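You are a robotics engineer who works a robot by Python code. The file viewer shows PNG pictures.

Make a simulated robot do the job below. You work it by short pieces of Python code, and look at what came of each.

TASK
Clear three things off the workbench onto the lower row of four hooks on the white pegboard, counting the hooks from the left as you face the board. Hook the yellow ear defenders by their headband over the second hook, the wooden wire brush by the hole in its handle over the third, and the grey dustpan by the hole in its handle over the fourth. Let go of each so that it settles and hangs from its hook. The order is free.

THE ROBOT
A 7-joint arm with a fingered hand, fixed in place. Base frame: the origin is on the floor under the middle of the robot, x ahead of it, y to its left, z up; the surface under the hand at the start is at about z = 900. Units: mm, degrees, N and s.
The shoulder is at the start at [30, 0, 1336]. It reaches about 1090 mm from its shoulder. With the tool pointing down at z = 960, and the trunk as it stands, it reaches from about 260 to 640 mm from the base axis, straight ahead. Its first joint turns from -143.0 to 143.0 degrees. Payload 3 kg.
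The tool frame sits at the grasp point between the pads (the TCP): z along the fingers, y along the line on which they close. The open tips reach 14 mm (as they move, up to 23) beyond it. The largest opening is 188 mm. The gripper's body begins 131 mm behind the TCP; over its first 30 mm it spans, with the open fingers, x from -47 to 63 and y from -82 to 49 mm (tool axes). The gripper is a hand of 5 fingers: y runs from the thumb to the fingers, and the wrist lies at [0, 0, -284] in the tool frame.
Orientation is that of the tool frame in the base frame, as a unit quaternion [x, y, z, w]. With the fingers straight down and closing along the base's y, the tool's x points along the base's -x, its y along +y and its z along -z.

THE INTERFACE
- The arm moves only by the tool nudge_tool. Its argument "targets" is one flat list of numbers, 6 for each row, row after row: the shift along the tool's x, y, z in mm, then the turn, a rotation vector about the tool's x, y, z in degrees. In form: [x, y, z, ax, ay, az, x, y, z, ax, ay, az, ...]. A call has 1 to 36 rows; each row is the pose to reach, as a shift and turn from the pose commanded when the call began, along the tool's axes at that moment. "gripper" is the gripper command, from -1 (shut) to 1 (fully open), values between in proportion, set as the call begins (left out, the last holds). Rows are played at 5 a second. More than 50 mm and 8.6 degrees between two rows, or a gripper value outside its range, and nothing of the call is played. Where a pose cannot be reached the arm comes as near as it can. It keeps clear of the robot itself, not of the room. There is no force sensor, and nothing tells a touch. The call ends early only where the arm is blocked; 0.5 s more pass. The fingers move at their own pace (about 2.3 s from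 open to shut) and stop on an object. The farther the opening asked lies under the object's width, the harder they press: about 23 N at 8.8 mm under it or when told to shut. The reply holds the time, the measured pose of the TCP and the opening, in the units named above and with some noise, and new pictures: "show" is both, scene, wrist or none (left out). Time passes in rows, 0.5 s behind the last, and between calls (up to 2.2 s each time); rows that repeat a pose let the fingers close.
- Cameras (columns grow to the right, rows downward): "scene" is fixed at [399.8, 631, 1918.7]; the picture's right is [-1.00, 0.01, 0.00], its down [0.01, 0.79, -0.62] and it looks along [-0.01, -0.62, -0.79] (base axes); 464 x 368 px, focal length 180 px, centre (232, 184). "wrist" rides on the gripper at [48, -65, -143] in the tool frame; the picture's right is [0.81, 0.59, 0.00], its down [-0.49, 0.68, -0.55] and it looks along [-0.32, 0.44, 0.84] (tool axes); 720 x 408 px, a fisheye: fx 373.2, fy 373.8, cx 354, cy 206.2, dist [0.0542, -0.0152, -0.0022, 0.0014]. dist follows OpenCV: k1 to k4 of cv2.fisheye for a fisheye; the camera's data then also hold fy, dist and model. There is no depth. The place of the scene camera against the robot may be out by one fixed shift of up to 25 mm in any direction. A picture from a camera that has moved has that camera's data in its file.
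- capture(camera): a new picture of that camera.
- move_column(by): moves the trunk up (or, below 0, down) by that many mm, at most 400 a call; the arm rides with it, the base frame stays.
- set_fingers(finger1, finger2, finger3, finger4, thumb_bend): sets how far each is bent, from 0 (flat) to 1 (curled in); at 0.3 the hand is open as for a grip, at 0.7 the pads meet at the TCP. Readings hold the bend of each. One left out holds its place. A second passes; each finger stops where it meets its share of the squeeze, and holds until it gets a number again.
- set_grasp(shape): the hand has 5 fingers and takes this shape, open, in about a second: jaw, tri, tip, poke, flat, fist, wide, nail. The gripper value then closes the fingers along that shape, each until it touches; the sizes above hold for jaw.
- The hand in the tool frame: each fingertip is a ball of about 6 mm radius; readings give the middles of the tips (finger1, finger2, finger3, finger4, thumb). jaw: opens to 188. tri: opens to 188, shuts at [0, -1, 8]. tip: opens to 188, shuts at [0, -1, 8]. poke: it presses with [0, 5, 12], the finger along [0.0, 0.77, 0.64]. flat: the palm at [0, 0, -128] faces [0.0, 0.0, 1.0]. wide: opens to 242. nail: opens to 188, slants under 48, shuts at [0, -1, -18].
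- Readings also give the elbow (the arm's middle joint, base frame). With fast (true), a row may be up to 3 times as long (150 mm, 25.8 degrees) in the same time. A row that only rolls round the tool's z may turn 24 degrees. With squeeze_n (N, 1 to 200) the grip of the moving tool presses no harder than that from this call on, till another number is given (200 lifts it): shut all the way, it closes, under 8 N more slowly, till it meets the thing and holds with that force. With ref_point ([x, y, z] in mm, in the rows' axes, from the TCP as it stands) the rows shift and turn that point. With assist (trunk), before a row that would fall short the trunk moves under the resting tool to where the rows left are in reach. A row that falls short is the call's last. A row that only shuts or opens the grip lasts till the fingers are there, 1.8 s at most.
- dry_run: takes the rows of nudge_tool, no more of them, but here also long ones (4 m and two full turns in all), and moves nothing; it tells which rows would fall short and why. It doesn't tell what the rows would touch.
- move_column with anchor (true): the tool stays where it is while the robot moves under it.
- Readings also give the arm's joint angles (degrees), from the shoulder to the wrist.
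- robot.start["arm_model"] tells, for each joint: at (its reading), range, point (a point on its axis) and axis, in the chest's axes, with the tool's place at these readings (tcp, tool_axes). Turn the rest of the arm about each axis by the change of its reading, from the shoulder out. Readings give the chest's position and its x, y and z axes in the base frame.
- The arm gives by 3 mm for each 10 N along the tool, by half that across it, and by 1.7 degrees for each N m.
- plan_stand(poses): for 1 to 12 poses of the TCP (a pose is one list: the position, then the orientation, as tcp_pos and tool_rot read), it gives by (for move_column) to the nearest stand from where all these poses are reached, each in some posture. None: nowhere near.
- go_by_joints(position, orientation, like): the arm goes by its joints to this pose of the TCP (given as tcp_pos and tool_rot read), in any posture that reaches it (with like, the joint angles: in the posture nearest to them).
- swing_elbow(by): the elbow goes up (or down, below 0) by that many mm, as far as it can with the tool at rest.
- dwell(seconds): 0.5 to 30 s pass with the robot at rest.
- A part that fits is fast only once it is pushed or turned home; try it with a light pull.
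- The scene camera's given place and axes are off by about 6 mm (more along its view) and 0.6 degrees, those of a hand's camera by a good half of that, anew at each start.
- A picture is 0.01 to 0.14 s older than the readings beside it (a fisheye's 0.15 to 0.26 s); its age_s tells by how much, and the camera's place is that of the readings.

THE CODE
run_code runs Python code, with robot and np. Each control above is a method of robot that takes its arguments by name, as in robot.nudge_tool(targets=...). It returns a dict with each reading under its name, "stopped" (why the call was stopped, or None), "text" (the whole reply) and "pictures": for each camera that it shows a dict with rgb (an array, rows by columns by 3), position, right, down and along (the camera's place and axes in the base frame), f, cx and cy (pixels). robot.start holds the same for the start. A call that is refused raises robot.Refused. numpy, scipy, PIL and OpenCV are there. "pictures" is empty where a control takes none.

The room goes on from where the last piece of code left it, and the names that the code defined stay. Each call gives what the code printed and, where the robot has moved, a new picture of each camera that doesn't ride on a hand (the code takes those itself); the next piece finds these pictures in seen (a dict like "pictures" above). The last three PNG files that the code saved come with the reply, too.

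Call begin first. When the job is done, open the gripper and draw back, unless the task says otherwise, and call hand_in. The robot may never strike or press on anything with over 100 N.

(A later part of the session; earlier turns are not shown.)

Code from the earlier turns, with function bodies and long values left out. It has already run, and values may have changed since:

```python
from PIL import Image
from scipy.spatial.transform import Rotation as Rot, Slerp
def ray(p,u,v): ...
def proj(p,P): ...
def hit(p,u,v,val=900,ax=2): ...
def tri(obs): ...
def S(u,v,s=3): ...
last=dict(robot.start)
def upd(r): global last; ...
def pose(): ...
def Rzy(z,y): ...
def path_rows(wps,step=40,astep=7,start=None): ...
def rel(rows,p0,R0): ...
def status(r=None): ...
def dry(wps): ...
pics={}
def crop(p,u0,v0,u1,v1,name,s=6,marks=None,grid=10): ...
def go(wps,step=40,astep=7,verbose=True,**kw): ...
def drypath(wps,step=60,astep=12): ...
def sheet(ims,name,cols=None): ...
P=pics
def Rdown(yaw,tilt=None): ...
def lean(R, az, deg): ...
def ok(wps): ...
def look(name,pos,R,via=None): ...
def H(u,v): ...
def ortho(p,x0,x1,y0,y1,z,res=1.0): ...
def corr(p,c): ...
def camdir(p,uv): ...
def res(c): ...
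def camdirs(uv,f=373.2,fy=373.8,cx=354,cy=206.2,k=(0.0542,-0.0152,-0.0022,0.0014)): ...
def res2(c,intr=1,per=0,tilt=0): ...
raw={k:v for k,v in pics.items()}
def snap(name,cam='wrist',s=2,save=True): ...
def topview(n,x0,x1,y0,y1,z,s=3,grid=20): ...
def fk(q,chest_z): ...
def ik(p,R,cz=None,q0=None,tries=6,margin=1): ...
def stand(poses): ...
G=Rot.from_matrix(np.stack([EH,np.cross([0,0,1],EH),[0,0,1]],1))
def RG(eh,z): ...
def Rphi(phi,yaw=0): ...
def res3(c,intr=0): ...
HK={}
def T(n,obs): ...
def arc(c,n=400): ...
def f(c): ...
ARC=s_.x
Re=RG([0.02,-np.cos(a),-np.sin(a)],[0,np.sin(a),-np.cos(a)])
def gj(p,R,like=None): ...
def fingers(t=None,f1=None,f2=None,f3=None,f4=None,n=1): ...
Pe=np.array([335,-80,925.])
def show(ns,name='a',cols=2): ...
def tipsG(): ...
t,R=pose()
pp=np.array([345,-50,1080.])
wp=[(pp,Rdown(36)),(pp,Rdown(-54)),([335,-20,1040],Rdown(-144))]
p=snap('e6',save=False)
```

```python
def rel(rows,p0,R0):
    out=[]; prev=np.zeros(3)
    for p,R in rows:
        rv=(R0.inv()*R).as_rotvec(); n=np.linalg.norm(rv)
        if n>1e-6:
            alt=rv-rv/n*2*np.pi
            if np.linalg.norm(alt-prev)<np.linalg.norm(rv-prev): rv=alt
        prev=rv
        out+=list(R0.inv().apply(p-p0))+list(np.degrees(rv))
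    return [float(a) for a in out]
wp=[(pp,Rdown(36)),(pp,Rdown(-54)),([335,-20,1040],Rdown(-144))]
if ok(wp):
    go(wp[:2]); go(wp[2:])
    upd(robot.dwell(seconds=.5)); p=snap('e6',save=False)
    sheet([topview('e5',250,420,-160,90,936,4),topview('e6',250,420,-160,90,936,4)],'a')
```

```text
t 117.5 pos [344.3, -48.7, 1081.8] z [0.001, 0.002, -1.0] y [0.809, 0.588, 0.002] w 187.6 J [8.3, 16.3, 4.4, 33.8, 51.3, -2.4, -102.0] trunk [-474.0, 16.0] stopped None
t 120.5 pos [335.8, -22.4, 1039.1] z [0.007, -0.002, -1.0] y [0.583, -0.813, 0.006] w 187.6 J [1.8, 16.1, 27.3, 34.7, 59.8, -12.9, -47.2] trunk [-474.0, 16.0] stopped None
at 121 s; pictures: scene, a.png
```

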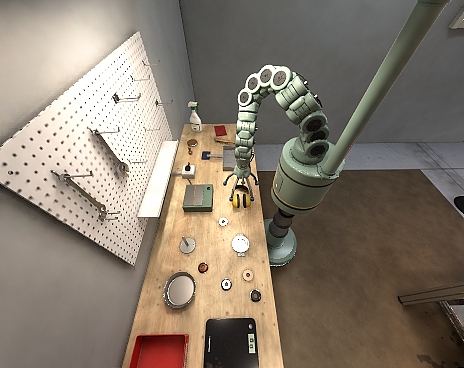

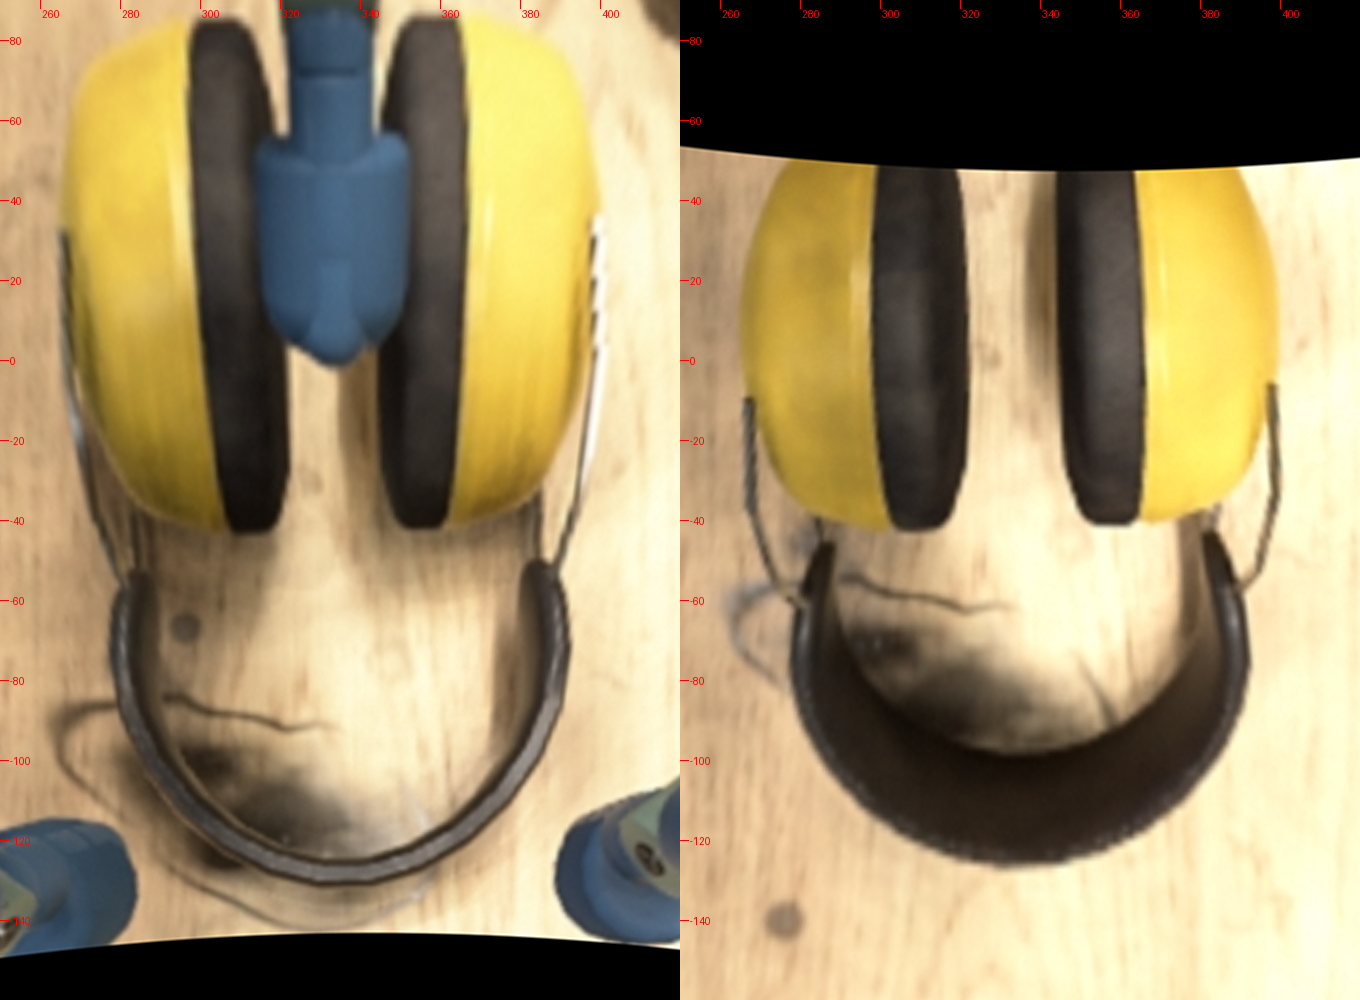

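```python
tau=0.04; Re=RG([-0.018,1,tau],[0,tau,-1]); Pe=np.array([334,-55,928.])
def goto(p,R,step=40,astep=7,tol=1.0,**kw):
    r=go([(p,R)],step=step,astep=astep,verbose=False,**kw)
    if not r['stopped'] and tol and 8>np.linalg.norm(pose()[0]-p)>tol: r=go([(p,R)],verbose=False)
    status(r); return r
if ok([(Pe+[0,0,70],Re),(Pe,Re)]):
    goto(Pe+[0,0,70],Re)
    fingers(t=.05,f1=.05,f2=.38,f3=.3,f4=.38,n=2)
    goto(Pe+[0,0,25],Re,step=12); snap('e7',save=False)
    goto(Pe,Re,step=8); snap('e8',save=False); print(tipsG())
    show(['e7','e8'])
```

```text
t 122.3 pos [335.8, -54.3, 996.6] z [0.002, 0.043, -0.999] y [0.607, -0.794, -0.033] w 187.6 J [7.2, 19.1, 24.9, 32.9, 54.5, -9.4, -49.8] trunk [-434.0, 56.0] stopped None
bend [0.05, 0.38, 0.3, 0.38, 0.12] tips(grip frame) [[110.5, 80.6, -11.3], [-24.8, 77.3, 7.8], [-100.9, -0.4, 6.5], [-25.3, -78.0, 7.8], [109.2, -78.2, -13.9]]
t 125.8 pos [333.7, -55.2, 952.1] z [0.001, 0.036, -0.999] y [0.603, -0.797, -0.028] w 144.7 J [1.6, 21.9, 29.2, 31.1, 46.5, -9.0, -47.0] trunk [-434.0, 56.0] stopped None
t 127.4 pos [334.2, -54.6, 928.5] z [0.001, 0.036, -0.999] y [0.602, -0.798, -0.028] w 144.7 J [-1.6, 23.5, 29.1, 30.0, 42.3, -7.7, -41.4] trunk [-434.0, 56.0] stopped None
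[[110.5, 80.6, -11.3], [-24.8, 77.3, 7.8], [-100.9, -0.4, 6.5], [-25.3, -78.0, 7.8], [109.2, -78.2, -13.9]]
at 127 s; pictures: scene, a.png
```

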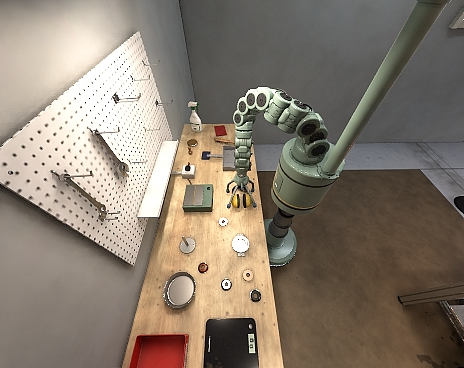

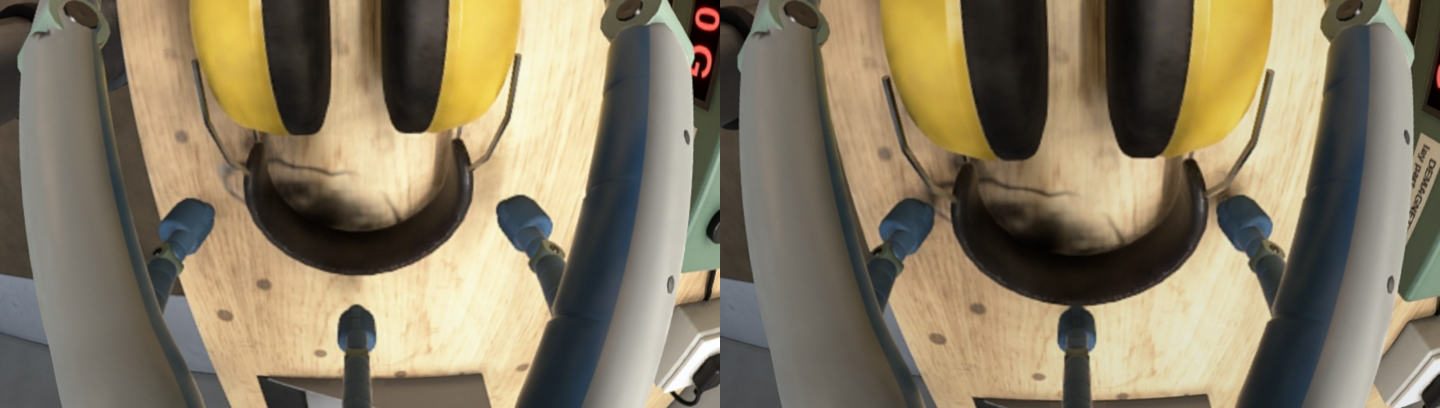

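```python
fingers(t=.7,f1=.7,f2=.7,f3=.7,f4=.7,n=2)
snap('e9',save=False)
t,R=pose()
go([(t+[0,0,30],R)],step=6); upd(robot.dwell(seconds=.5)); snap('e10',save=False); print(tipsG())
upd(robot.dwell(seconds=2)); snap('e11',save=False); print(tipsG())
show(['e8','e9','e10','e11'])
```

```text
bend [0.21, 0.45, 0.38, 0.45, 0.3] tips(grip frame) [[92.9, 67.6, 1.4], [-20.9, 61.8, 10.3], [-81.1, -0.7, 13.3], [-20.0, -60.9, 9.9], [94.3, -68.3, 2.8]]
t 131.0 pos [334.8, -54.1, 959.5] z [0.003, 0.041, -0.999] y [0.603, -0.797, -0.031] w 120.2 J [3.7, 21.6, 26.0, 31.7, 45.7, -8.6, -42.0] trunk [-434.0, 56.0] stopped None
[[92.9, 67.6, 1.4], [-20.9, 61.8, 10.3], [-81.5, 0.1, 13.5], [-20.0, -60.9, 9.9], [93.2, -68.2, 2.3]]
[[92.9, 67.6, 1.4], [-20.9, 61.8, 10.3], [-81.5, 0.1, 13.5], [-20.0, -60.9, 9.9], [93.2, -68.2, 2.3]]
at 134 s; pictures: scene, a.png
```

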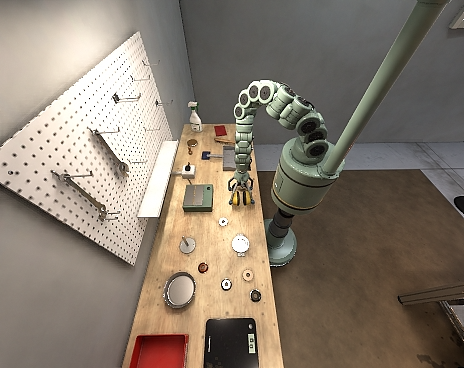

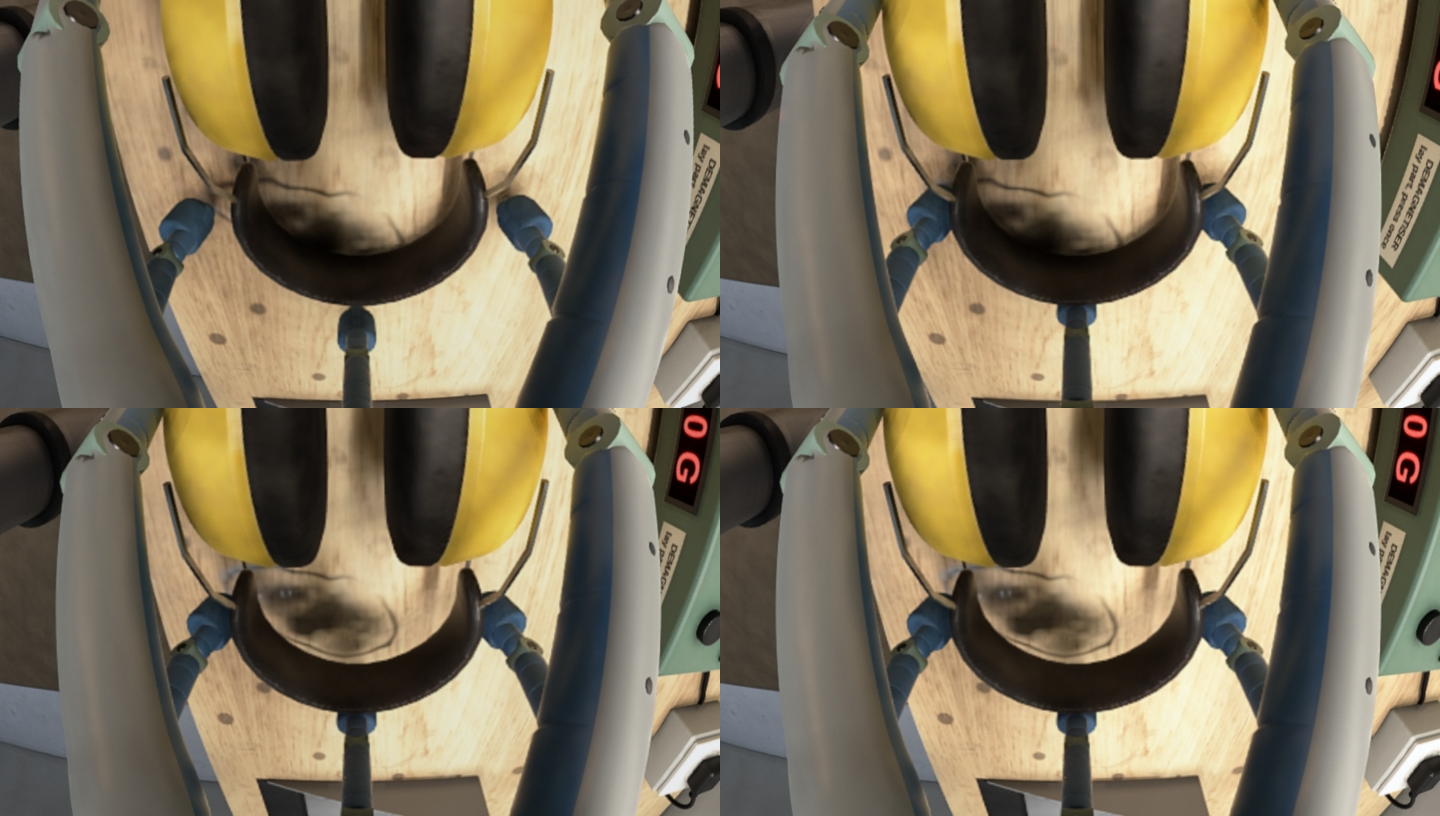

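```python
U=np.array([0.017,-0.985,-0.167]); N=np.array([0,0.167,-0.986])
def frame(U,N):
    U=U/np.linalg.norm(U); N=N-U*(N@U); N/=np.linalg.norm(N); return Rot.from_matrix(np.stack([U,np.cross(N,U),N],1))
tg,Rg=pics['e9']['tcp']
OBJ_p=Rg.inv().apply(np.array([335,-122,916.])-tg); OBJ_R=Rg.inv()*frame(U,N)
def objpose(O,phi,yaw=0,roll=0):
    a=np.radians(phi); Ro=Rot.from_euler('z',yaw,degrees=True)*frame(np.array([np.sin(a),0,np.cos(a)]),np.array([np.cos(a),0,-np.sin(a)]))*Rot.from_euler('z',roll,degrees=True)
    R=Ro*OBJ_R.inv(); return np.array(O,float)-R.apply(OBJ_p),R
print('wrench',tri([(P['w3'],*H(690,555)),(P['w1'],*H(880,580))]),tri([(P['w3'],*H(655,620)),(P['w1'],*H(862,622)),(P['h5'],*H(105,180))]))
t,R=pose()
W1=[(t+[30,0,170],R),objpose([520,0,1250],80,-30),objpose([620,60,1380],45),objpose([680,95.5,1412],0)]
W2=[objpose([779,95.5,1412],0),objpose([779,95.5,1383],0)]
for a,b in W1+W2: print(a,b.apply([0,0,1]))
print(ok(W1+W2)); print(stand(W1[2:]+W2))
```

```text
wrench (array([ 810.4,  171. , 1382.6]), [[-0.0, 0.3], [0.0, -0.2]]) (array([ 801.7,  170.5, 1424.8]), [[-0.5, -1.3], [-0.6, 2.5], [0.9, 3.1]])
[ 365.1  -54.3 1129.3] [ 0.  0. -1.]
[ 460.1   35.3 1240.5] [ 0.3 -0.2 -1. ]
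[ 568.5   60.6 1332.3] [ 0.8 -0.  -0.6]
[ 677.3   96.1 1341.9] [ 1.  -0.   0.1]
[ 776.3   96.1 1341.9] [ 1.  -0.   0.1]
[ 776.3   96.1 1312.9] [ 1.  -0.   0.1]
would fall short: row 13, 14, 15, 16, 17, 18 (row 13: joint 4 at its end (1 is at the shoulder); short by 4.0 mm and 2.0 degrees; another posture of the arm reaches the last pose; with assist the robot looks for a place from which the rows are in reach)
fingertips at the last pose, as now bent (base frame): [[789.0, 162.0, 1221.0], [784.0, 156.0, 1334.0], [779.0, 94.0, 1395.0], [783.0, 33.0, 1334.0], [789.0, 27.0, 1221.0]]
False
by: -100.0
at 134 s; pictures: scene
```

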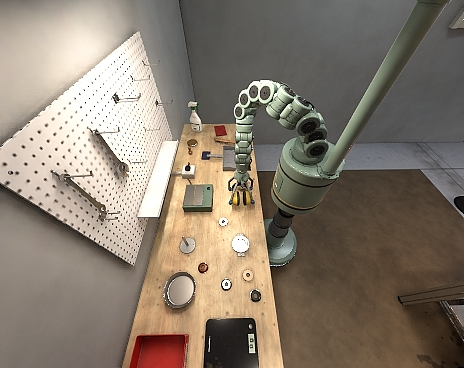

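```python
go(W1[:3],step=25,astep=5)
r=upd(robot.move_column(by=-170,anchor=True)); status(r); print(tipsG())
W2=[objpose([773,95.5,1412],0),objpose([773,95.5,1383],0)]
print(ok(W1[3:]+W2)); snap('e12')
```

```text
t 140.6 pos [570.7, 60.3, 1333.9] z [0.785, -0.013, -0.62] y [0.508, 0.586, 0.631] w 120.0 J [-13.6, 4.5, -1.9, 36.6, 18.5, -10.4, -39.8] trunk [-434.0, 56.0] stopped None
t 141.1 pos [570.6, 60.8, 1333.9] z [0.785, -0.013, -0.619] y [0.507, 0.587, 0.631] w 120.0 J [-13.6, 4.5, -1.9, 36.6, 18.5, -10.5, -39.9] trunk [-434.0, 56.0] stopped None
[[92.9, 67.6, 1.4], [-20.9, 61.8, 10.3], [-80.2, 0.5, 13.1], [-20.0, -60.9, 9.9], [93.2, -68.2, 2.3]]
would fall short: row 1, 2, 3, 4, 5 (row 1: joint 4 at its end (1 is at the shoulder); short by 24.0 mm and 11.0 degrees; another posture of the arm reaches the last pose; with assist the robot looks for a place from which the rows are in reach)
fingertips at the last pose, as now bent (base frame): [[783.0, 164.0, 1222.0], [777.0, 157.0, 1335.0], [773.0, 96.0, 1394.0], [777.0, 34.0, 1334.0], [784.0, 28.0, 1221.0]]
False
at 141 s; pictures: scene, e12.png
```

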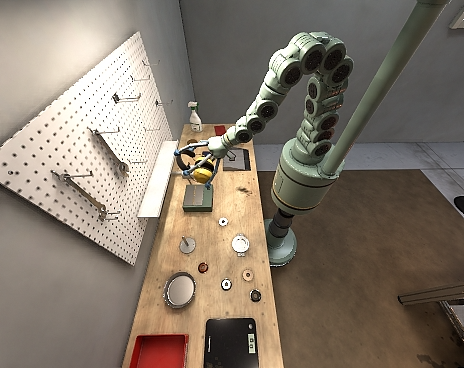

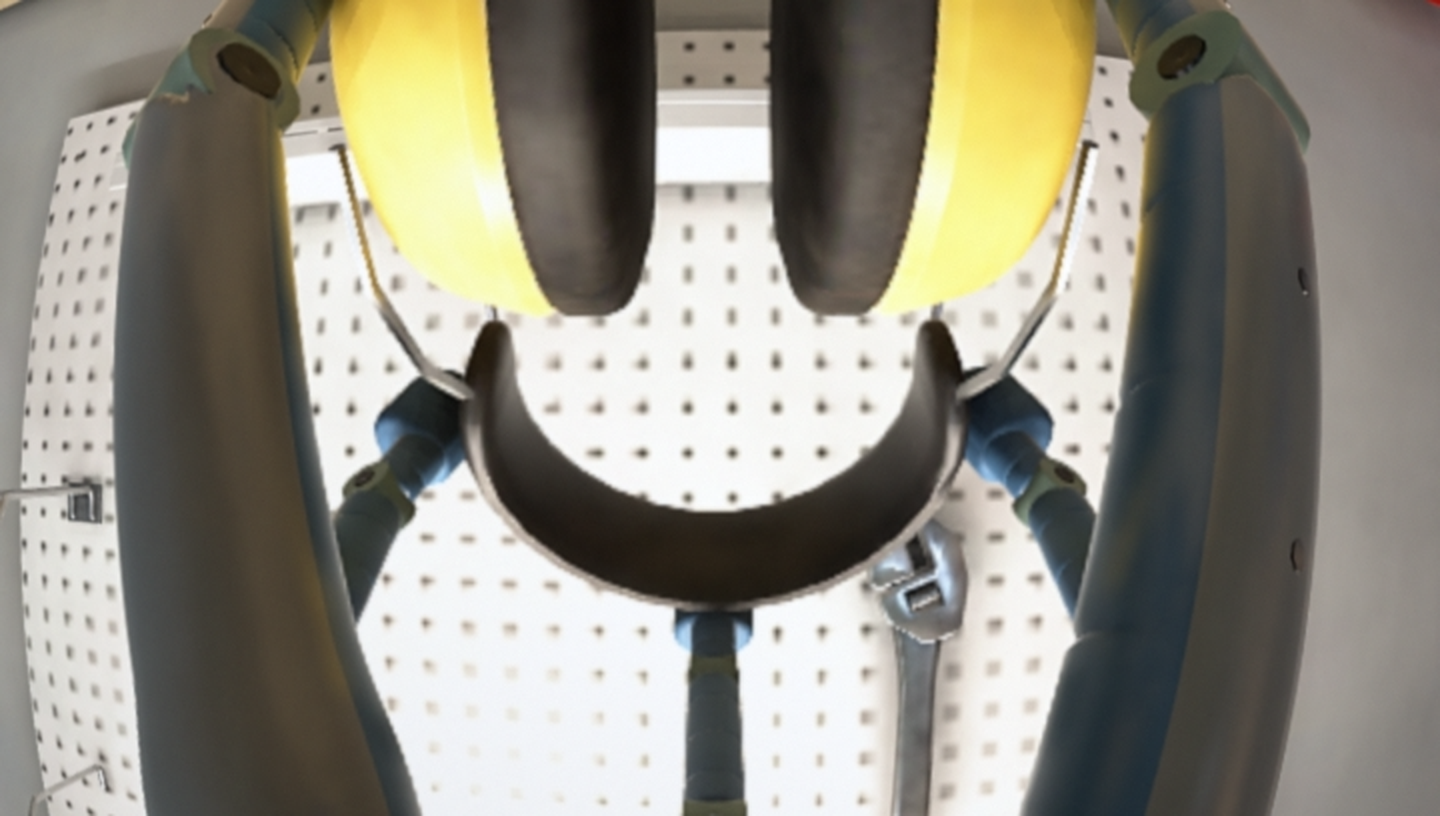

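```python
print(r['text'])
for wp in ([objpose([690,95.5,1412],45),objpose([700,95.5,1412],20),objpose([773,95.5,1412],0)],[objpose([700,95.5,1412],30),objpose([773,95.5,1412],15),objpose([773,95.5,1412],0),W2[1]]):
    print(ok(wp))
for wp in ([W2[0]],[W2[1]],[objpose([700,95.5,1412],0)],[objpose([680,95.5,1395],0)]): print(stand(wp))
```

```text
time: 141.1
tcp_pos: [570.6, 60.8, 1333.9]
tool_rot: [0.411, 0.8, 0.193, 0.391]
width: 120.0
shape: fingers
bend: [0.21, 0.45, 0.38, 0.45, 0.3]
fingertips: [[109.3, -35.4, 1.4], [37.7, 53.2, 10.3], [-46.7, 65.2, 13.1], [-61.0, -19.6, 9.9], [-0.4, -115.5, 2.3]]
joint angles: [-13.6, 4.5, -1.9, 36.6, 18.5, -10.5, -39.9]
elbow: [233.6, 58.8, 1716.4]
out of reach, approached as far as the arm can: row 1
trunk travel left (down, up): [-434.0, 56.0]
chest position: [-0.2, 0.4, 1408.8]
chest axes: [[1.0, 0.0, -0.0001], [0.0, 1.0, -0.0002], [0.0001, 0.0002, 1.0]]
True
True
by: 0.0
by: 0.0
by: 0.0
by: 0.0
at 141 s; pictures: scene
```

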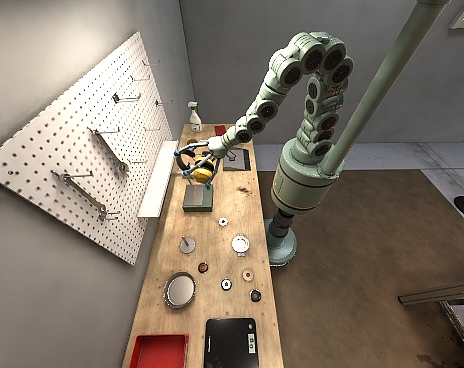

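```python
go([objpose([700,95.5,1412],30)],step=20,astep=4)
r=upd(robot.move_column(by=-150,anchor=True)); status(r); print(tipsG())
wp=[objpose([715,95.5,1412],0)]
if ok(wp+W2+[objpose([660,95.5,1392],0)]):
    goto(*wp[0],step=15,astep=4)
p=snap('e13',save=False); t,R=pose()
crop(p,0,0,720,408,'a',2,marks=[HK['2tip'],HK['2bend'],HK['2root'],t+R.apply(OBJ_p)],grid=50)
```

```text
t 142.9 pos [663.3, 96.0, 1351.0] z [0.923, -0.001, -0.384] y [0.313, 0.581, 0.751] w 120.0 J [-17.0, 9.7, -1.7, 34.2, 20.1, -17.7, -37.8] trunk [-434.0, 56.0] stopped None
t 145.8 pos [663.1, 95.8, 1351.2] z [0.923, 0.001, -0.385] y [0.312, 0.582, 0.751] w 119.9 J [-13.6, 3.4, -7.8, 30.9, 26.2, -6.6, -39.7] trunk [-284.0, 206.0] stopped None
[[92.9, 67.6, 1.4], [-20.9, 61.8, 10.3], [-80.2, 0.5, 13.1], [-20.0, -60.9, 9.9], [93.2, -68.2, 2.3]]
would fall short: row 7 (row 7: joint 4 at its end (1 is at the shoulder); short by 6.0 mm and 0.0 degrees; the last pose is in reach with the trunk moved by 50.0 mm; with assist the robot looks for a place from which the rows are in reach)
fingertips at the last pose, as now bent (base frame): [[669.0, 162.0, 1230.0], [664.0, 157.0, 1343.0], [659.0, 96.0, 1403.0], [664.0, 34.0, 1343.0], [670.0, 27.0, 1230.0]]
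at 146 s; pictures: scene, a.png
```

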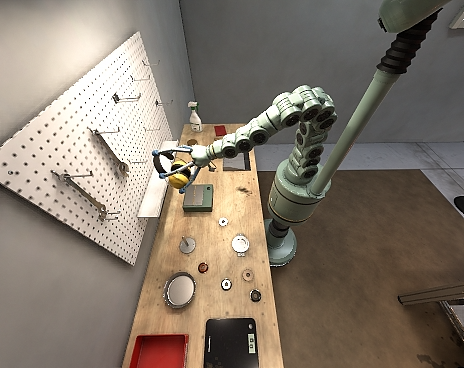

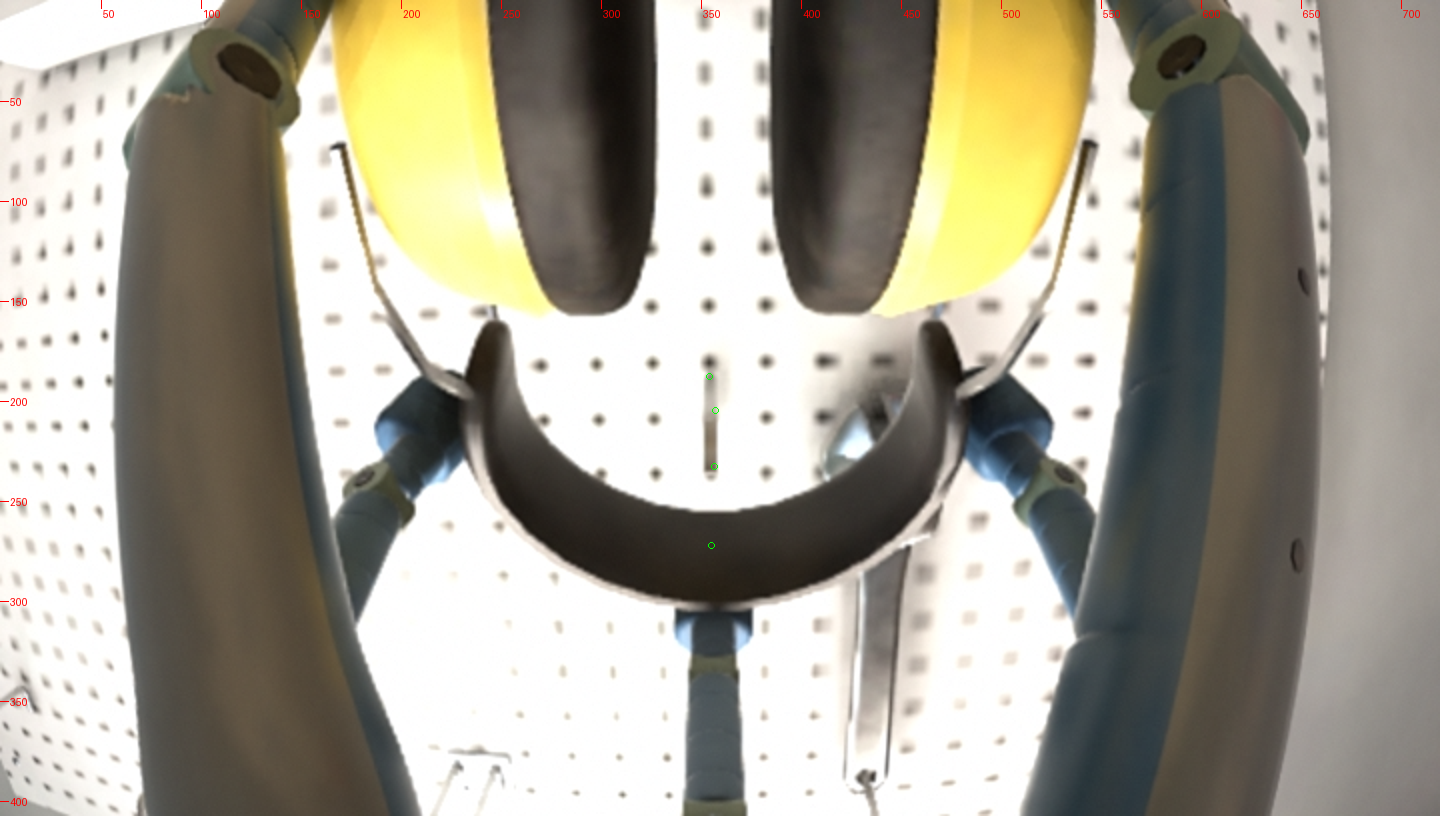

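```python
wp=[objpose([715,95.3,1412],0)]
W2=[objpose([773,95.3,1412],0),objpose([773,95.3,1388],0)]
if ok(wp+W2+[objpose([690,95.5,1392],0)]):
    goto(*wp[0],step=15,astep=4); snap('e14',save=False)
    goto(*W2[0],step=10); snap('e15',save=False)
    goto(*W2[1],step=6); p=snap('e16',save=False); t,R=pose(); print(tipsG(),t+R.apply(OBJ_p))
    sheet([Image.fromarray(pics['e14']['rgb']),Image.fromarray(pics['e15']['rgb']),crop(p,0,0,720,408,None,1,marks=[HK['2tip'],HK['2bend'],HK['2root'],t+R.apply(OBJ_p)],grid=0),crop(p,300,200,420,320,None,3)],'a',2)
```

```text
t 148.4 pos [712.9, 96.5, 1341.6] z [0.992, -0.006, 0.129] y [-0.101, 0.587, 0.804] w 119.9 J [-16.8, 11.8, -2.9, 33.4, 21.1, -28.6, -35.2] trunk [-284.0, 206.0] stopped None
t 150.4 pos [770.5, 97.8, 1340.7] z [0.993, -0.008, 0.119] y [-0.091, 0.593, 0.8] w 119.9 J [-12.3, 14.0, -4.6, 29.2, 20.1, -25.0, -37.0] trunk [-284.0, 206.0] stopped None
t 152.3 pos [770.6, 99.5, 1316.0] z [0.992, 0.004, 0.127] y [-0.104, 0.597, 0.795] w 119.4 J [-12.3, 15.3, -4.5, 29.2, 19.5, -26.5, -36.3] trunk [-284.0, 206.0] stopped None
[[92.9, 67.6, 1.4], [-20.6, 61.7, 9.7], [-81.8, -0.4, 12.4], [-20.0, -60.9, 9.9], [91.8, -66.6, 2.1]] [ 773.2   99.8 1386.1]
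at 152 s; pictures: scene, a.png
```

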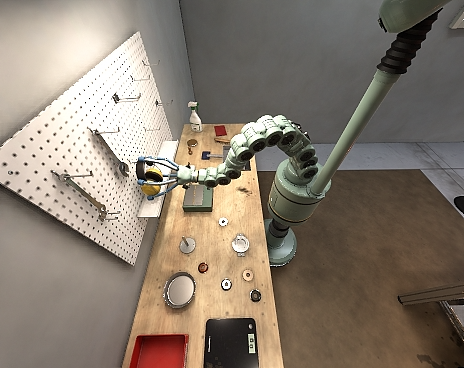

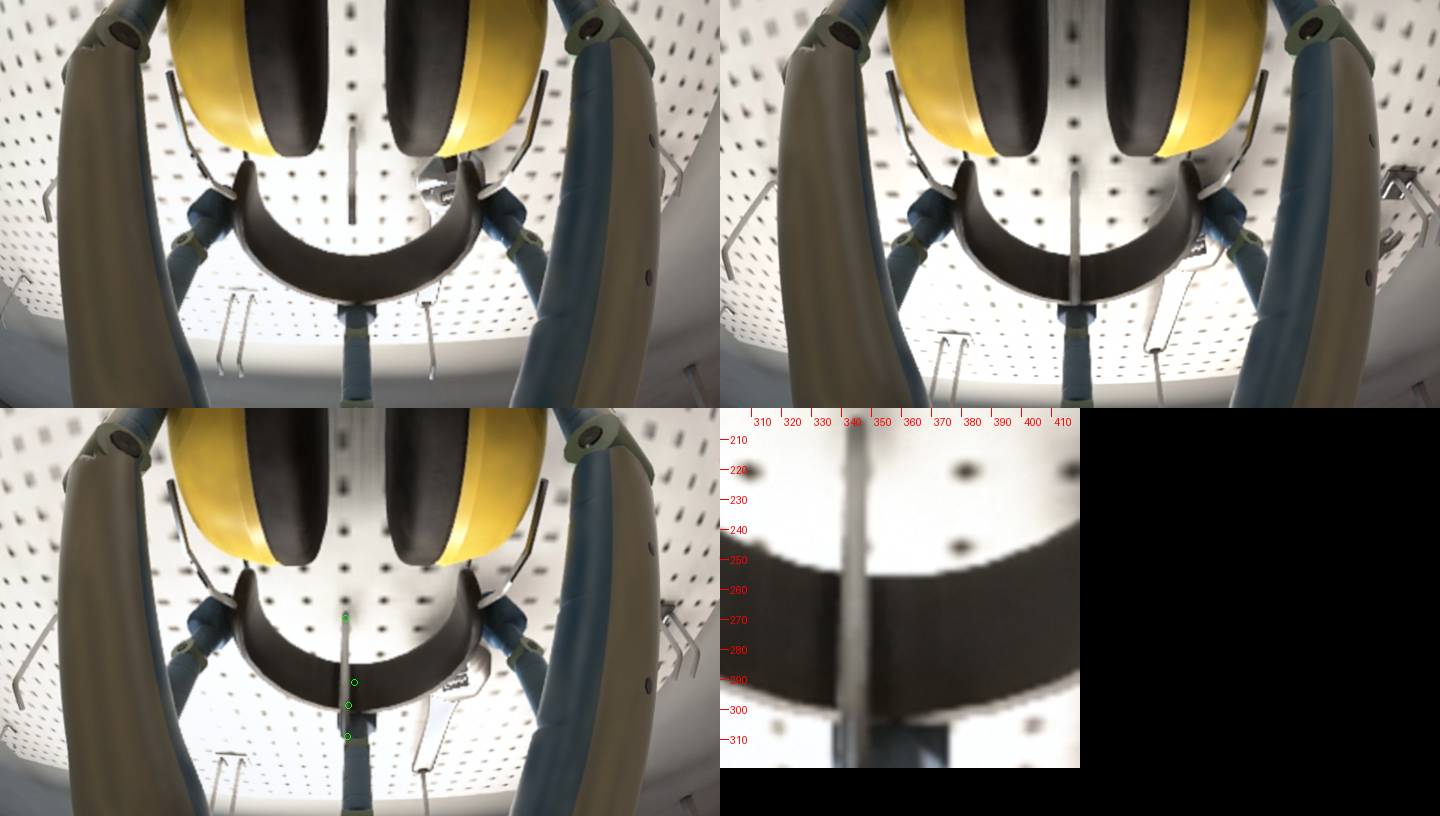

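```python
t,R=pose()
go([(t+[0,0,12],R)],step=6)
fingers(f3=.22)
goto(*objpose([773,95.0,1398],0),step=6); snap('e17',save=False)
goto(*objpose([773,95.0,1385],0),step=4); p=snap('e18',save=False); t,R=pose(); print(tipsG(),t+R.apply(OBJ_p))
sheet([Image.fromarray(pics['e17']['rgb']),crop(p,0,0,720,408,None,1,marks=[HK['2tip'],HK['2bend'],HK['2root'],t+R.apply(OBJ_p)],grid=0)],'a',2)
```

```text
t 153.1 pos [769.1, 96.0, 1326.7] z [0.992, 0.001, 0.126] y [-0.102, 0.59, 0.801] w 119.6 J [-12.0, 14.8, -4.5, 29.3, 19.3, -26.0, -35.9] trunk [-284.0, 206.0] stopped None
bend [0.21, 0.45, 0.3, 0.45, 0.3] tips(grip frame) [[92.9, 67.6, 1.4], [-19.9, 62.4, 10.0], [-100.6, -0.2, 8.4], [-20.0, -60.9, 9.9], [92.8, -67.2, 3.4]]
t 155.1 pos [770.1, 96.7, 1327.8] z [0.992, -0.003, 0.124] y [-0.098, 0.586, 0.804] w 119.1 J [-12.1, 14.7, -4.4, 29.4, 19.3, -26.0, -35.7] trunk [-284.0, 206.0] stopped None
t 156.4 pos [768.8, 94.9, 1315.3] z [0.992, -0.007, 0.126] y [-0.098, 0.594, 0.798] w 118.2 J [-12.3, 15.3, -4.4, 29.3, 19.8, -26.6, -36.1] trunk [-284.0, 206.0] stopped None
[[91.1, 67.2, 2.0], [-19.9, 62.4, 10.0], [-102.2, -0.3, 7.9], [-20.0, -60.9, 9.9], [91.2, -66.2, 3.2]] [ 771.5   94.8 1385.4]
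at 156 s; pictures: scene, a.png
```

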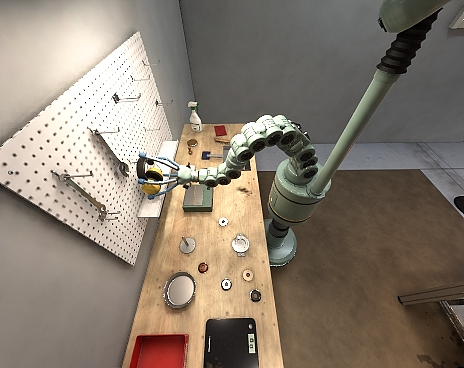

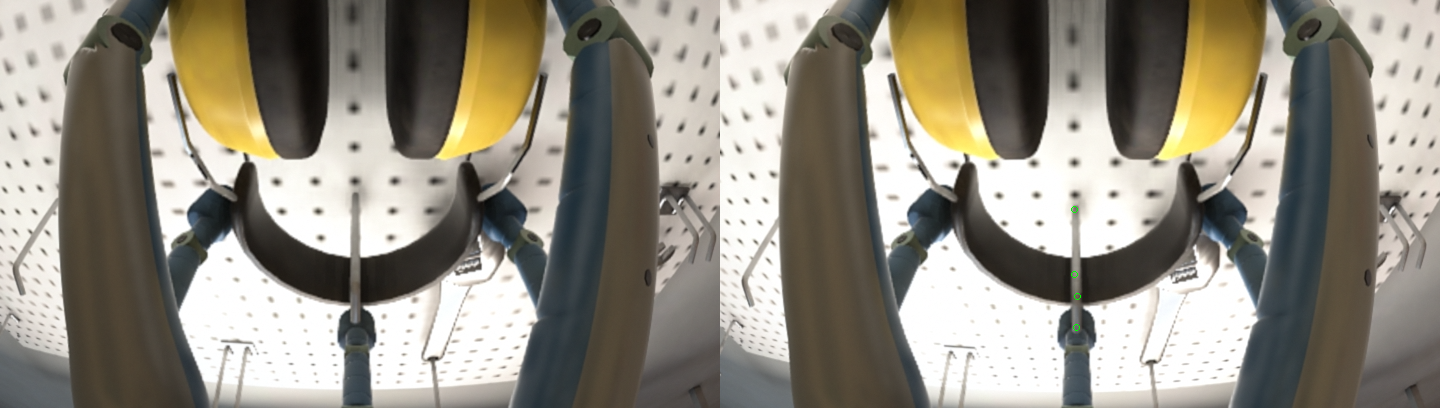

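```python
t,R=pose()
go([(t+[1.5,0,-3.5],R)],step=2)
fingers(t=.1,f1=.1,f2=.33,f3=.1,f4=.33,n=2)
snap('e19',save=False)
upd(robot.dwell(seconds=1)); snap('e20',save=False); show(['e19','e20']); t,R=pose(); print(t+R.apply(np.array(last['fingertips'])))
```

```text
t 157.2 pos [771.2, 96.1, 1313.0] z [0.992, -0.006, 0.128] y [-0.099, 0.593, 0.799] w 117.0 J [-12.3, 15.5, -4.4, 29.2, 19.9, -26.7, -36.2] trunk [-284.0, 206.0] stopped None
bend [0.1, 0.33, 0.1, 0.33, 0.09] tips(grip frame) [[104.9, 75.7, -8.5], [-28.8, 87.9, 7.6], [-129.8, 0.1, -7.6], [-27.7, -88.4, 8.0], [103.9, -76.3, -8.0]]
[[ 776.   169.7 1205.7]
 [ 775.   182.8 1340.3]
 [ 746.6   95.7 1439.1]
 [ 774.5    6.5 1340.4]
 [ 775.3   17.8 1207.6]]
at 161 s; pictures: scene, a.png
```

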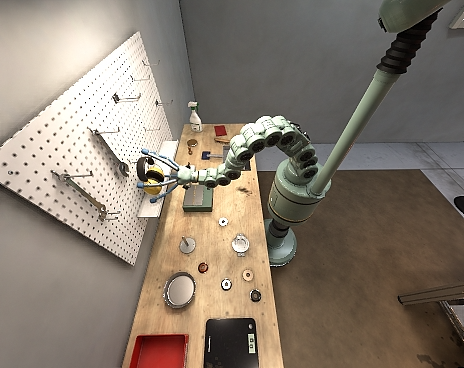

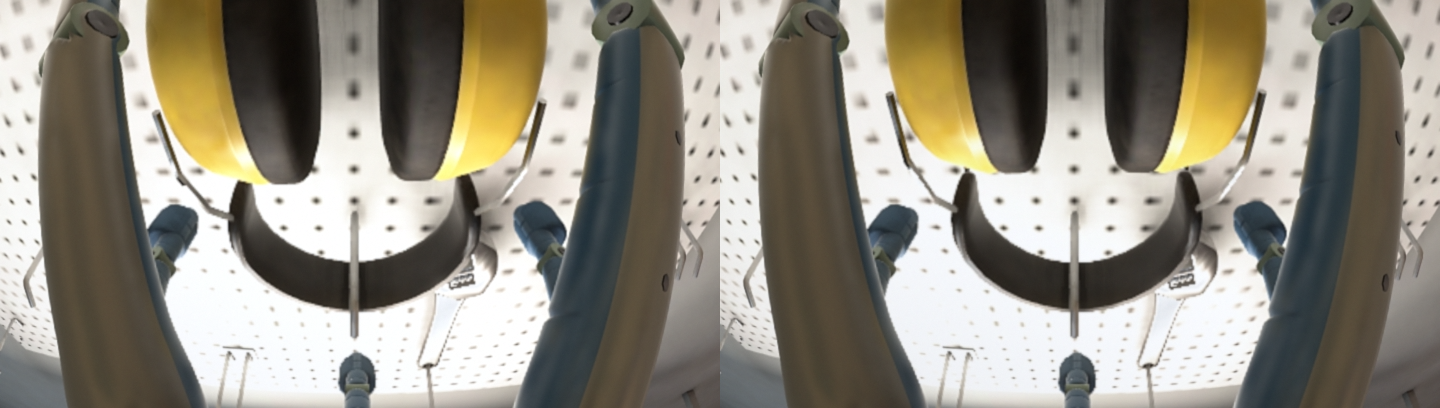

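```python
upd(robot.dwell(seconds=2))
t,R=pose()
wp=[(t+[-15,1,6],R),(t+[-35,1,13],R),(t+[-80,1,16],R)]
if ok(wp): go(wp,step=8)
snap('e21',save=False)
t,R=pose()
Rb=Rot.from_euler('y',30,degrees=True)*R
wp=[(t+[-70,0,30],Rb)]
if ok(wp): go(wp,step=15,astep=4)
upd(robot.dwell(seconds=1)); snap('e22',save=False); show(['e21','e22'])
```

```text
t 167.1 pos [690.5, 96.7, 1326.9] z [0.992, -0.006, 0.127] y [-0.099, 0.593, 0.799] w 137.3 J [-18.5, 11.8, -1.5, 35.1, 20.8, -30.8, -35.6] trunk [-284.0, 206.0] stopped None
t 169.2 pos [619.0, 96.7, 1356.8] z [0.923, -0.005, -0.385] y [0.312, 0.594, 0.741] w 137.3 J [-18.1, 1.0, -8.6, 33.2, 30.6, -7.0, -41.8] trunk [-284.0, 206.0] stopped None
at 170 s; pictures: scene, a.png
```

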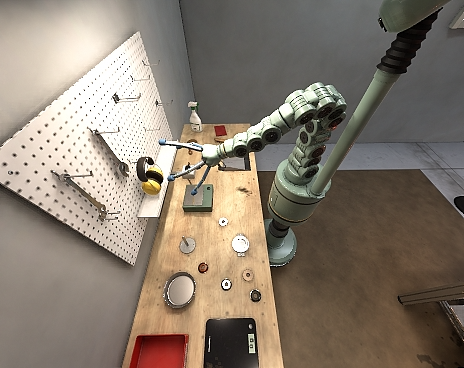

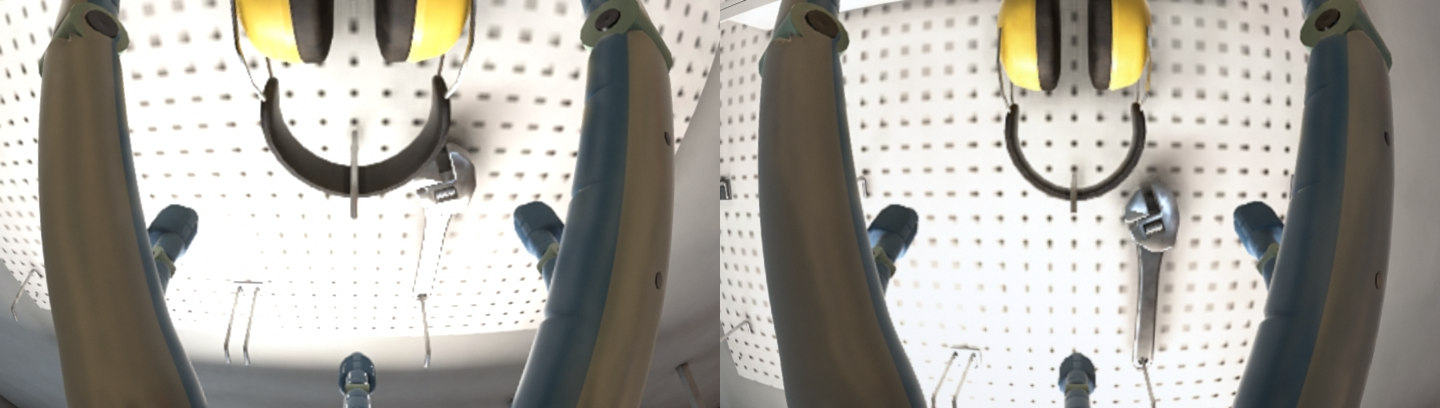

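```python
MP=np.mean([raw[k]['tcp'][1].inv().apply(raw[k]['position']-raw[k]['tcp'][0]) for k in raw if 'dist' in raw[k] and 'tcp' in raw[k]],0)
MR=Rot.concatenate([raw[k]['tcp'][1].inv()*Rot.from_matrix(np.stack([raw[k]['right'],raw[k]['down'],raw[k]['along']],1)) for k in raw if 'dist' in raw[k] and 'tcp' in raw[k]]).mean()
def campose(n):
    p=raw[n]; R=Rot.from_matrix(np.stack([p['right'],p['down'],p['along']],1))*MR.inv(); return p['position']-R.apply(MP),R
print(MP)
Rp=RG([-np.sin(np.radians(35)),0,-np.cos(np.radians(35))],[np.cos(np.radians(35)),0,-np.sin(np.radians(35))])
upd(robot.set_grasp(shape='jaw'))
wp=[([620,-50,1300],Rp),([680,-190,1196],Rp)]
if ok(wp+[([720,-190,1196],Rp)]):
    go(wp,gripper=-0.95); upd(robot.dwell(seconds=1)); print(tipsG())
    goto(np.array([700,-190,1196.]),Rp)
    snap('q',save=False); t0=campose('q')[0]
    for i in range(1,7):
        upd(robot.nudge_tool(targets=list(map(float,Rp.inv().apply([3,0,0])))+[0,0,0]))
        snap('q',save=False); d=campose('q')[0]-t0
        print(i*3,d,last['tcp_pos'],np.mean(last['fingertips'],0))
        if i*3-d[0]>1.5: break
    t,R=pose(); go([(t+[-40,0,10],Rp)]); show(['q'],cols=1)
```

```text
[  47.2  -65.2 -143.1]
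t 173.3 pos [680.7, -192.8, 1196.6] z [0.82, 0.003, -0.572] y [0.46, 0.59, 0.664] w 48.2 J [9.2, 10.1, 26.3, 25.4, -21.7, -0.8, -72.1] trunk [-284.0, 206.0] stopped None
[[8.1, 5.4, 7.7], [-3.1, 9.3, 7.8], [-9.6, 1.1, 7.2], [-3.2, -9.0, 7.9], [8.4, -6.0, 8.7]]
t 175.6 pos [701.5, -188.8, 1194.4] z [0.817, -0.007, -0.577] y [0.471, 0.585, 0.66] w 4.5 J [4.9, 10.9, 25.9, 23.8, -20.2, -0.1, -70.1] trunk [-284.0, 206.0] stopped None
3 [3.2 0.6 0.1] [704.4, -187.3, 1195.4] [0.2 0.  7.9]
6 [ 5.2  0.2 -0.5] [707.2, -187.2, 1194.0] [0.2 0.  7.9]
9 [9.4 0.8 0.4] [710.8, -187.1, 1195.8] [0.2 0.  7.9]
12 [10.9  0.7  0.9] [713.1, -187.4, 1196.9] [ 0.2 -0.4  7.6]
15 [11.4  0.5  1.1] [713.6, -187.4, 1197.1] [ 0.2 -0.4  7.6]
t 179.6 pos [676.5, -188.6, 1205.0] z [0.817, -0.001, -0.577] y [0.467, 0.588, 0.66] w 5.1 J [11.0, 9.6, 23.9, 26.0, -20.4, -1.0, -69.3] trunk [-284.0, 206.0] stopped None
at 180 s; pictures: scene, a.png
```

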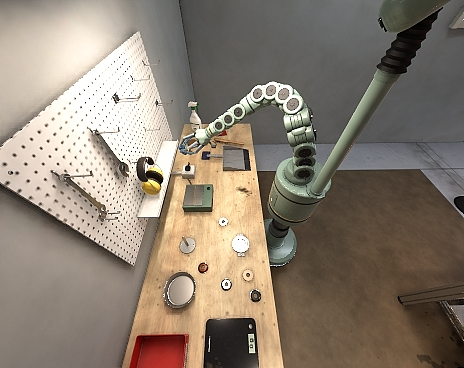

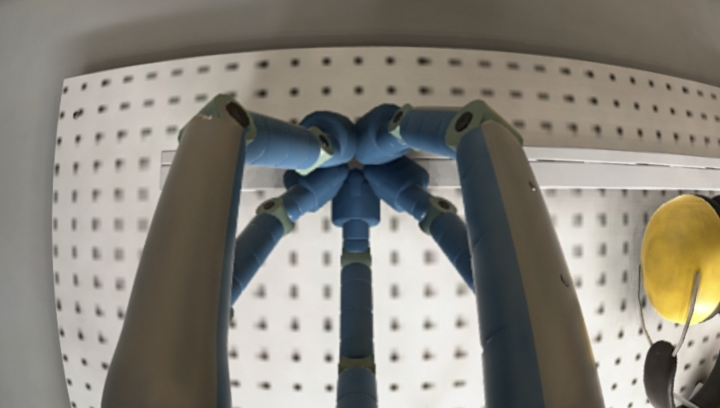

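```python
bax=np.array([np.cos(np.radians(-15.6)),np.sin(np.radians(-15.6)),0])
Pb=HK['bh']+bax*60; Pb[2]=939
Rb0=RG(-bax,[0,0,-1])
for ln in (0,2,4,6,8): print(ln,stand([(Pb,lean(Rb0,-59,ln))]),stand([(Pb+[0,0,60],lean(Rb0,-59,ln))]))
upd(robot.set_grasp(shape='jaw'))
wp=[([540,-250,1220],Rdown(-60)),([380,-470,1150],lean(Rb0,-59,5)),(Pb+[0,0,90],lean(Rb0,-59,8))]
print(ok(wp))
```

```text
0 by: None by: None
2 by: None by: None
4 by: 0.0 by: 100.0
6 by: 0.0 by: 0.0
8 by: 0.0 by: 0.0
True
at 181 s; pictures: scene
```

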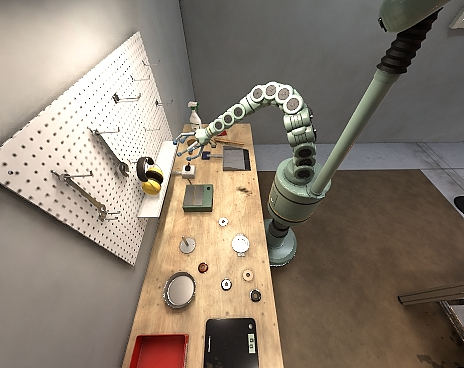

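```python
go(wp)
fingers(t=.52,f1=.52,f2=.55,f3=0,f4=.55,n=2)
Rb=lean(Rb0,-59,5)
if ok([(Pb+[0,0,40],Rb),(Pb,Rb)]):
    goto(Pb+[0,0,40],Rb,step=15); upd(robot.dwell(seconds=.5))
p=snap('b1',save=False); t,R=pose(); tips=t+R.apply(np.array(last['fingertips'])); print(tips)
crop(p,0,0,720,408,'a',2,marks=[HK['bh']+bax*d for d in (0,30,60,90,150,200,240)]+list(tips-[0,0,40]),grid=50)
```

```text
t 186.3 pos [350.3, -589.6, 1028.2] z [0.075, -0.115, -0.99] y [0.935, 0.353, 0.03] w 187.4 J [37.8, 28.1, 16.2, 0.3, -1.2, 28.5, -90.8] trunk [-284.0, 206.0] stopped None
bend [0.52, 0.54, 0.0, 0.54, 0.42] tips(grip frame) [[39.3, 29.6, 8.3], [-13.1, 40.0, 7.6], [-141.9, -0.4, -17.7], [-12.9, -40.8, 8.4], [46.8, -34.3, 10.9]]
t 190.4 pos [347.4, -586.5, 980.2] z [0.044, -0.08, -0.996] y [0.939, 0.343, 0.014] w 42.4 J [41.9, 31.6, 13.6, -2.4, 2.9, 30.0, -88.9] trunk [-284.0, 206.0] stopped None
[[ 318.3 -548.   967.2]
 [ 371.4 -552.3  970.6]
 [ 482.9 -624.1 1006.7]
 [ 348.9 -629.8  975. ]
 [ 301.4 -604.1  971.5]]
at 191 s; pictures: scene, a.png
```

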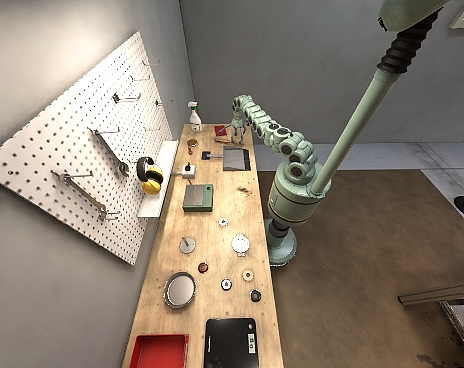

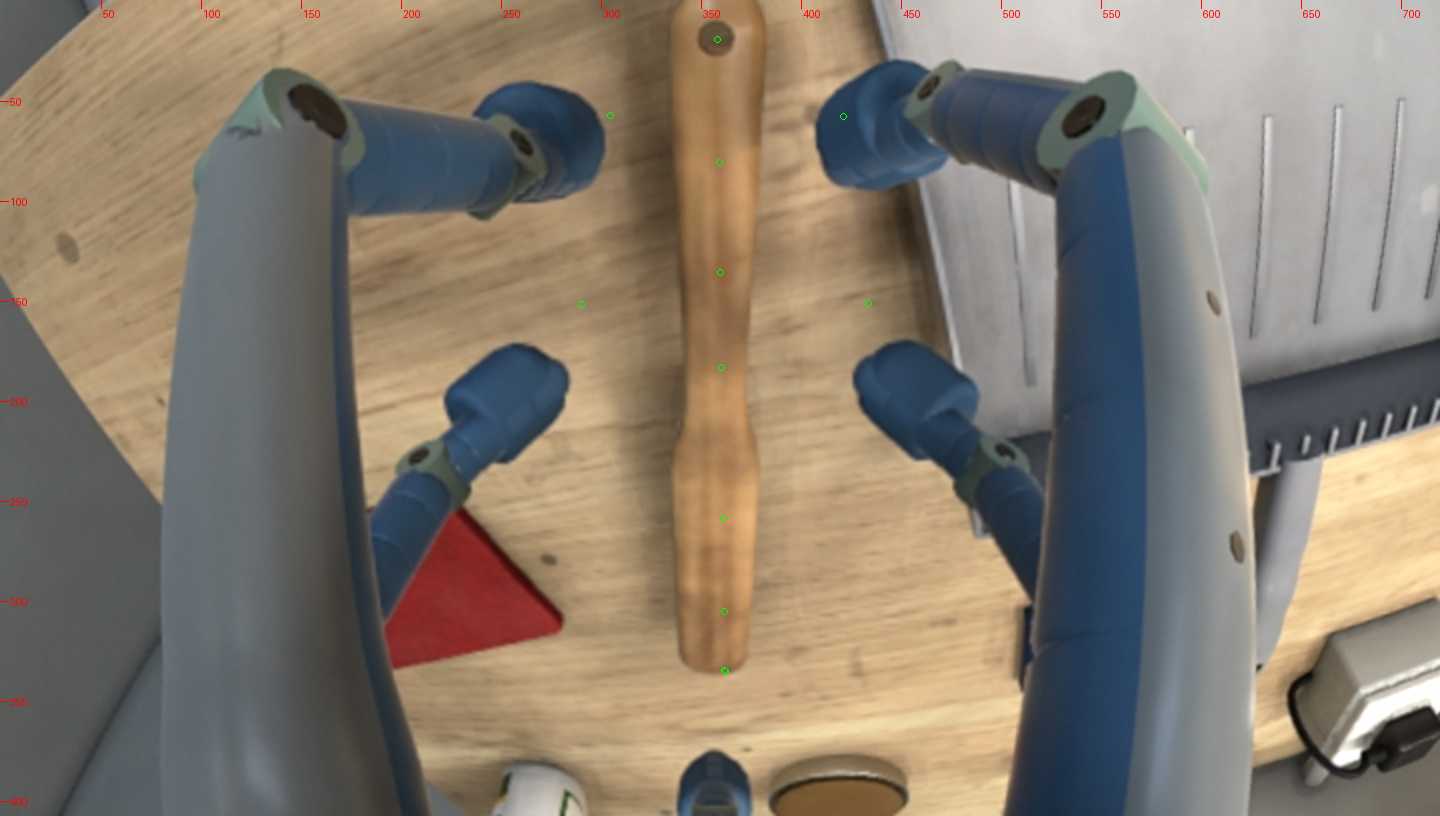

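```python
bax=np.array([np.cos(np.radians(-16.7)),np.sin(np.radians(-16.7)),0])
Pb=HK['bh']+bax*61; Pb[2]=939.5; Pb[1]-=0.3
Rb=lean(RG(-bax,[0,0,-1]),-59,5)
fingers(t=.54,f1=.53,f2=.58,f4=.58,n=1.5)
goto(Pb,Rb,step=10); upd(robot.dwell(seconds=.5)); snap('b2',save=False); print(campose('b2')[0],Pb)
fingers(t=.75,f1=.75,f2=.75,f4=.75,n=2); snap('b3',save=False)
show(['b2','b3'])
```

```text
bend [0.53, 0.57, 0.0, 0.57, 0.54] tips(grip frame) [[37.6, 26.9, 7.5], [-11.9, 35.6, 8.4], [-141.9, -0.4, -17.7], [-11.3, -34.8, 7.7], [36.2, -25.6, 7.5]]
t 194.4 pos [349.0, -589.7, 940.1] z [0.039, -0.079, -0.996] y [0.942, 0.335, 0.011] w 38.0 J [47.1, 32.3, 10.0, -1.5, 2.8, 28.1, -86.4] trunk [-284.0, 206.0] stopped None
[ 348.9 -588.8  941. ] [ 348.3 -590.1  939.5]
bend [0.61, 0.66, 0.0, 0.68, 0.65] tips(grip frame) [[20.7, 15.6, 8.0], [-5.5, 14.7, 5.2], [-141.9, -0.4, -17.7], [-3.7, -12.2, 4.0], [18.4, -13.7, 10.5]]
at 197 s; pictures: scene, a.png
```

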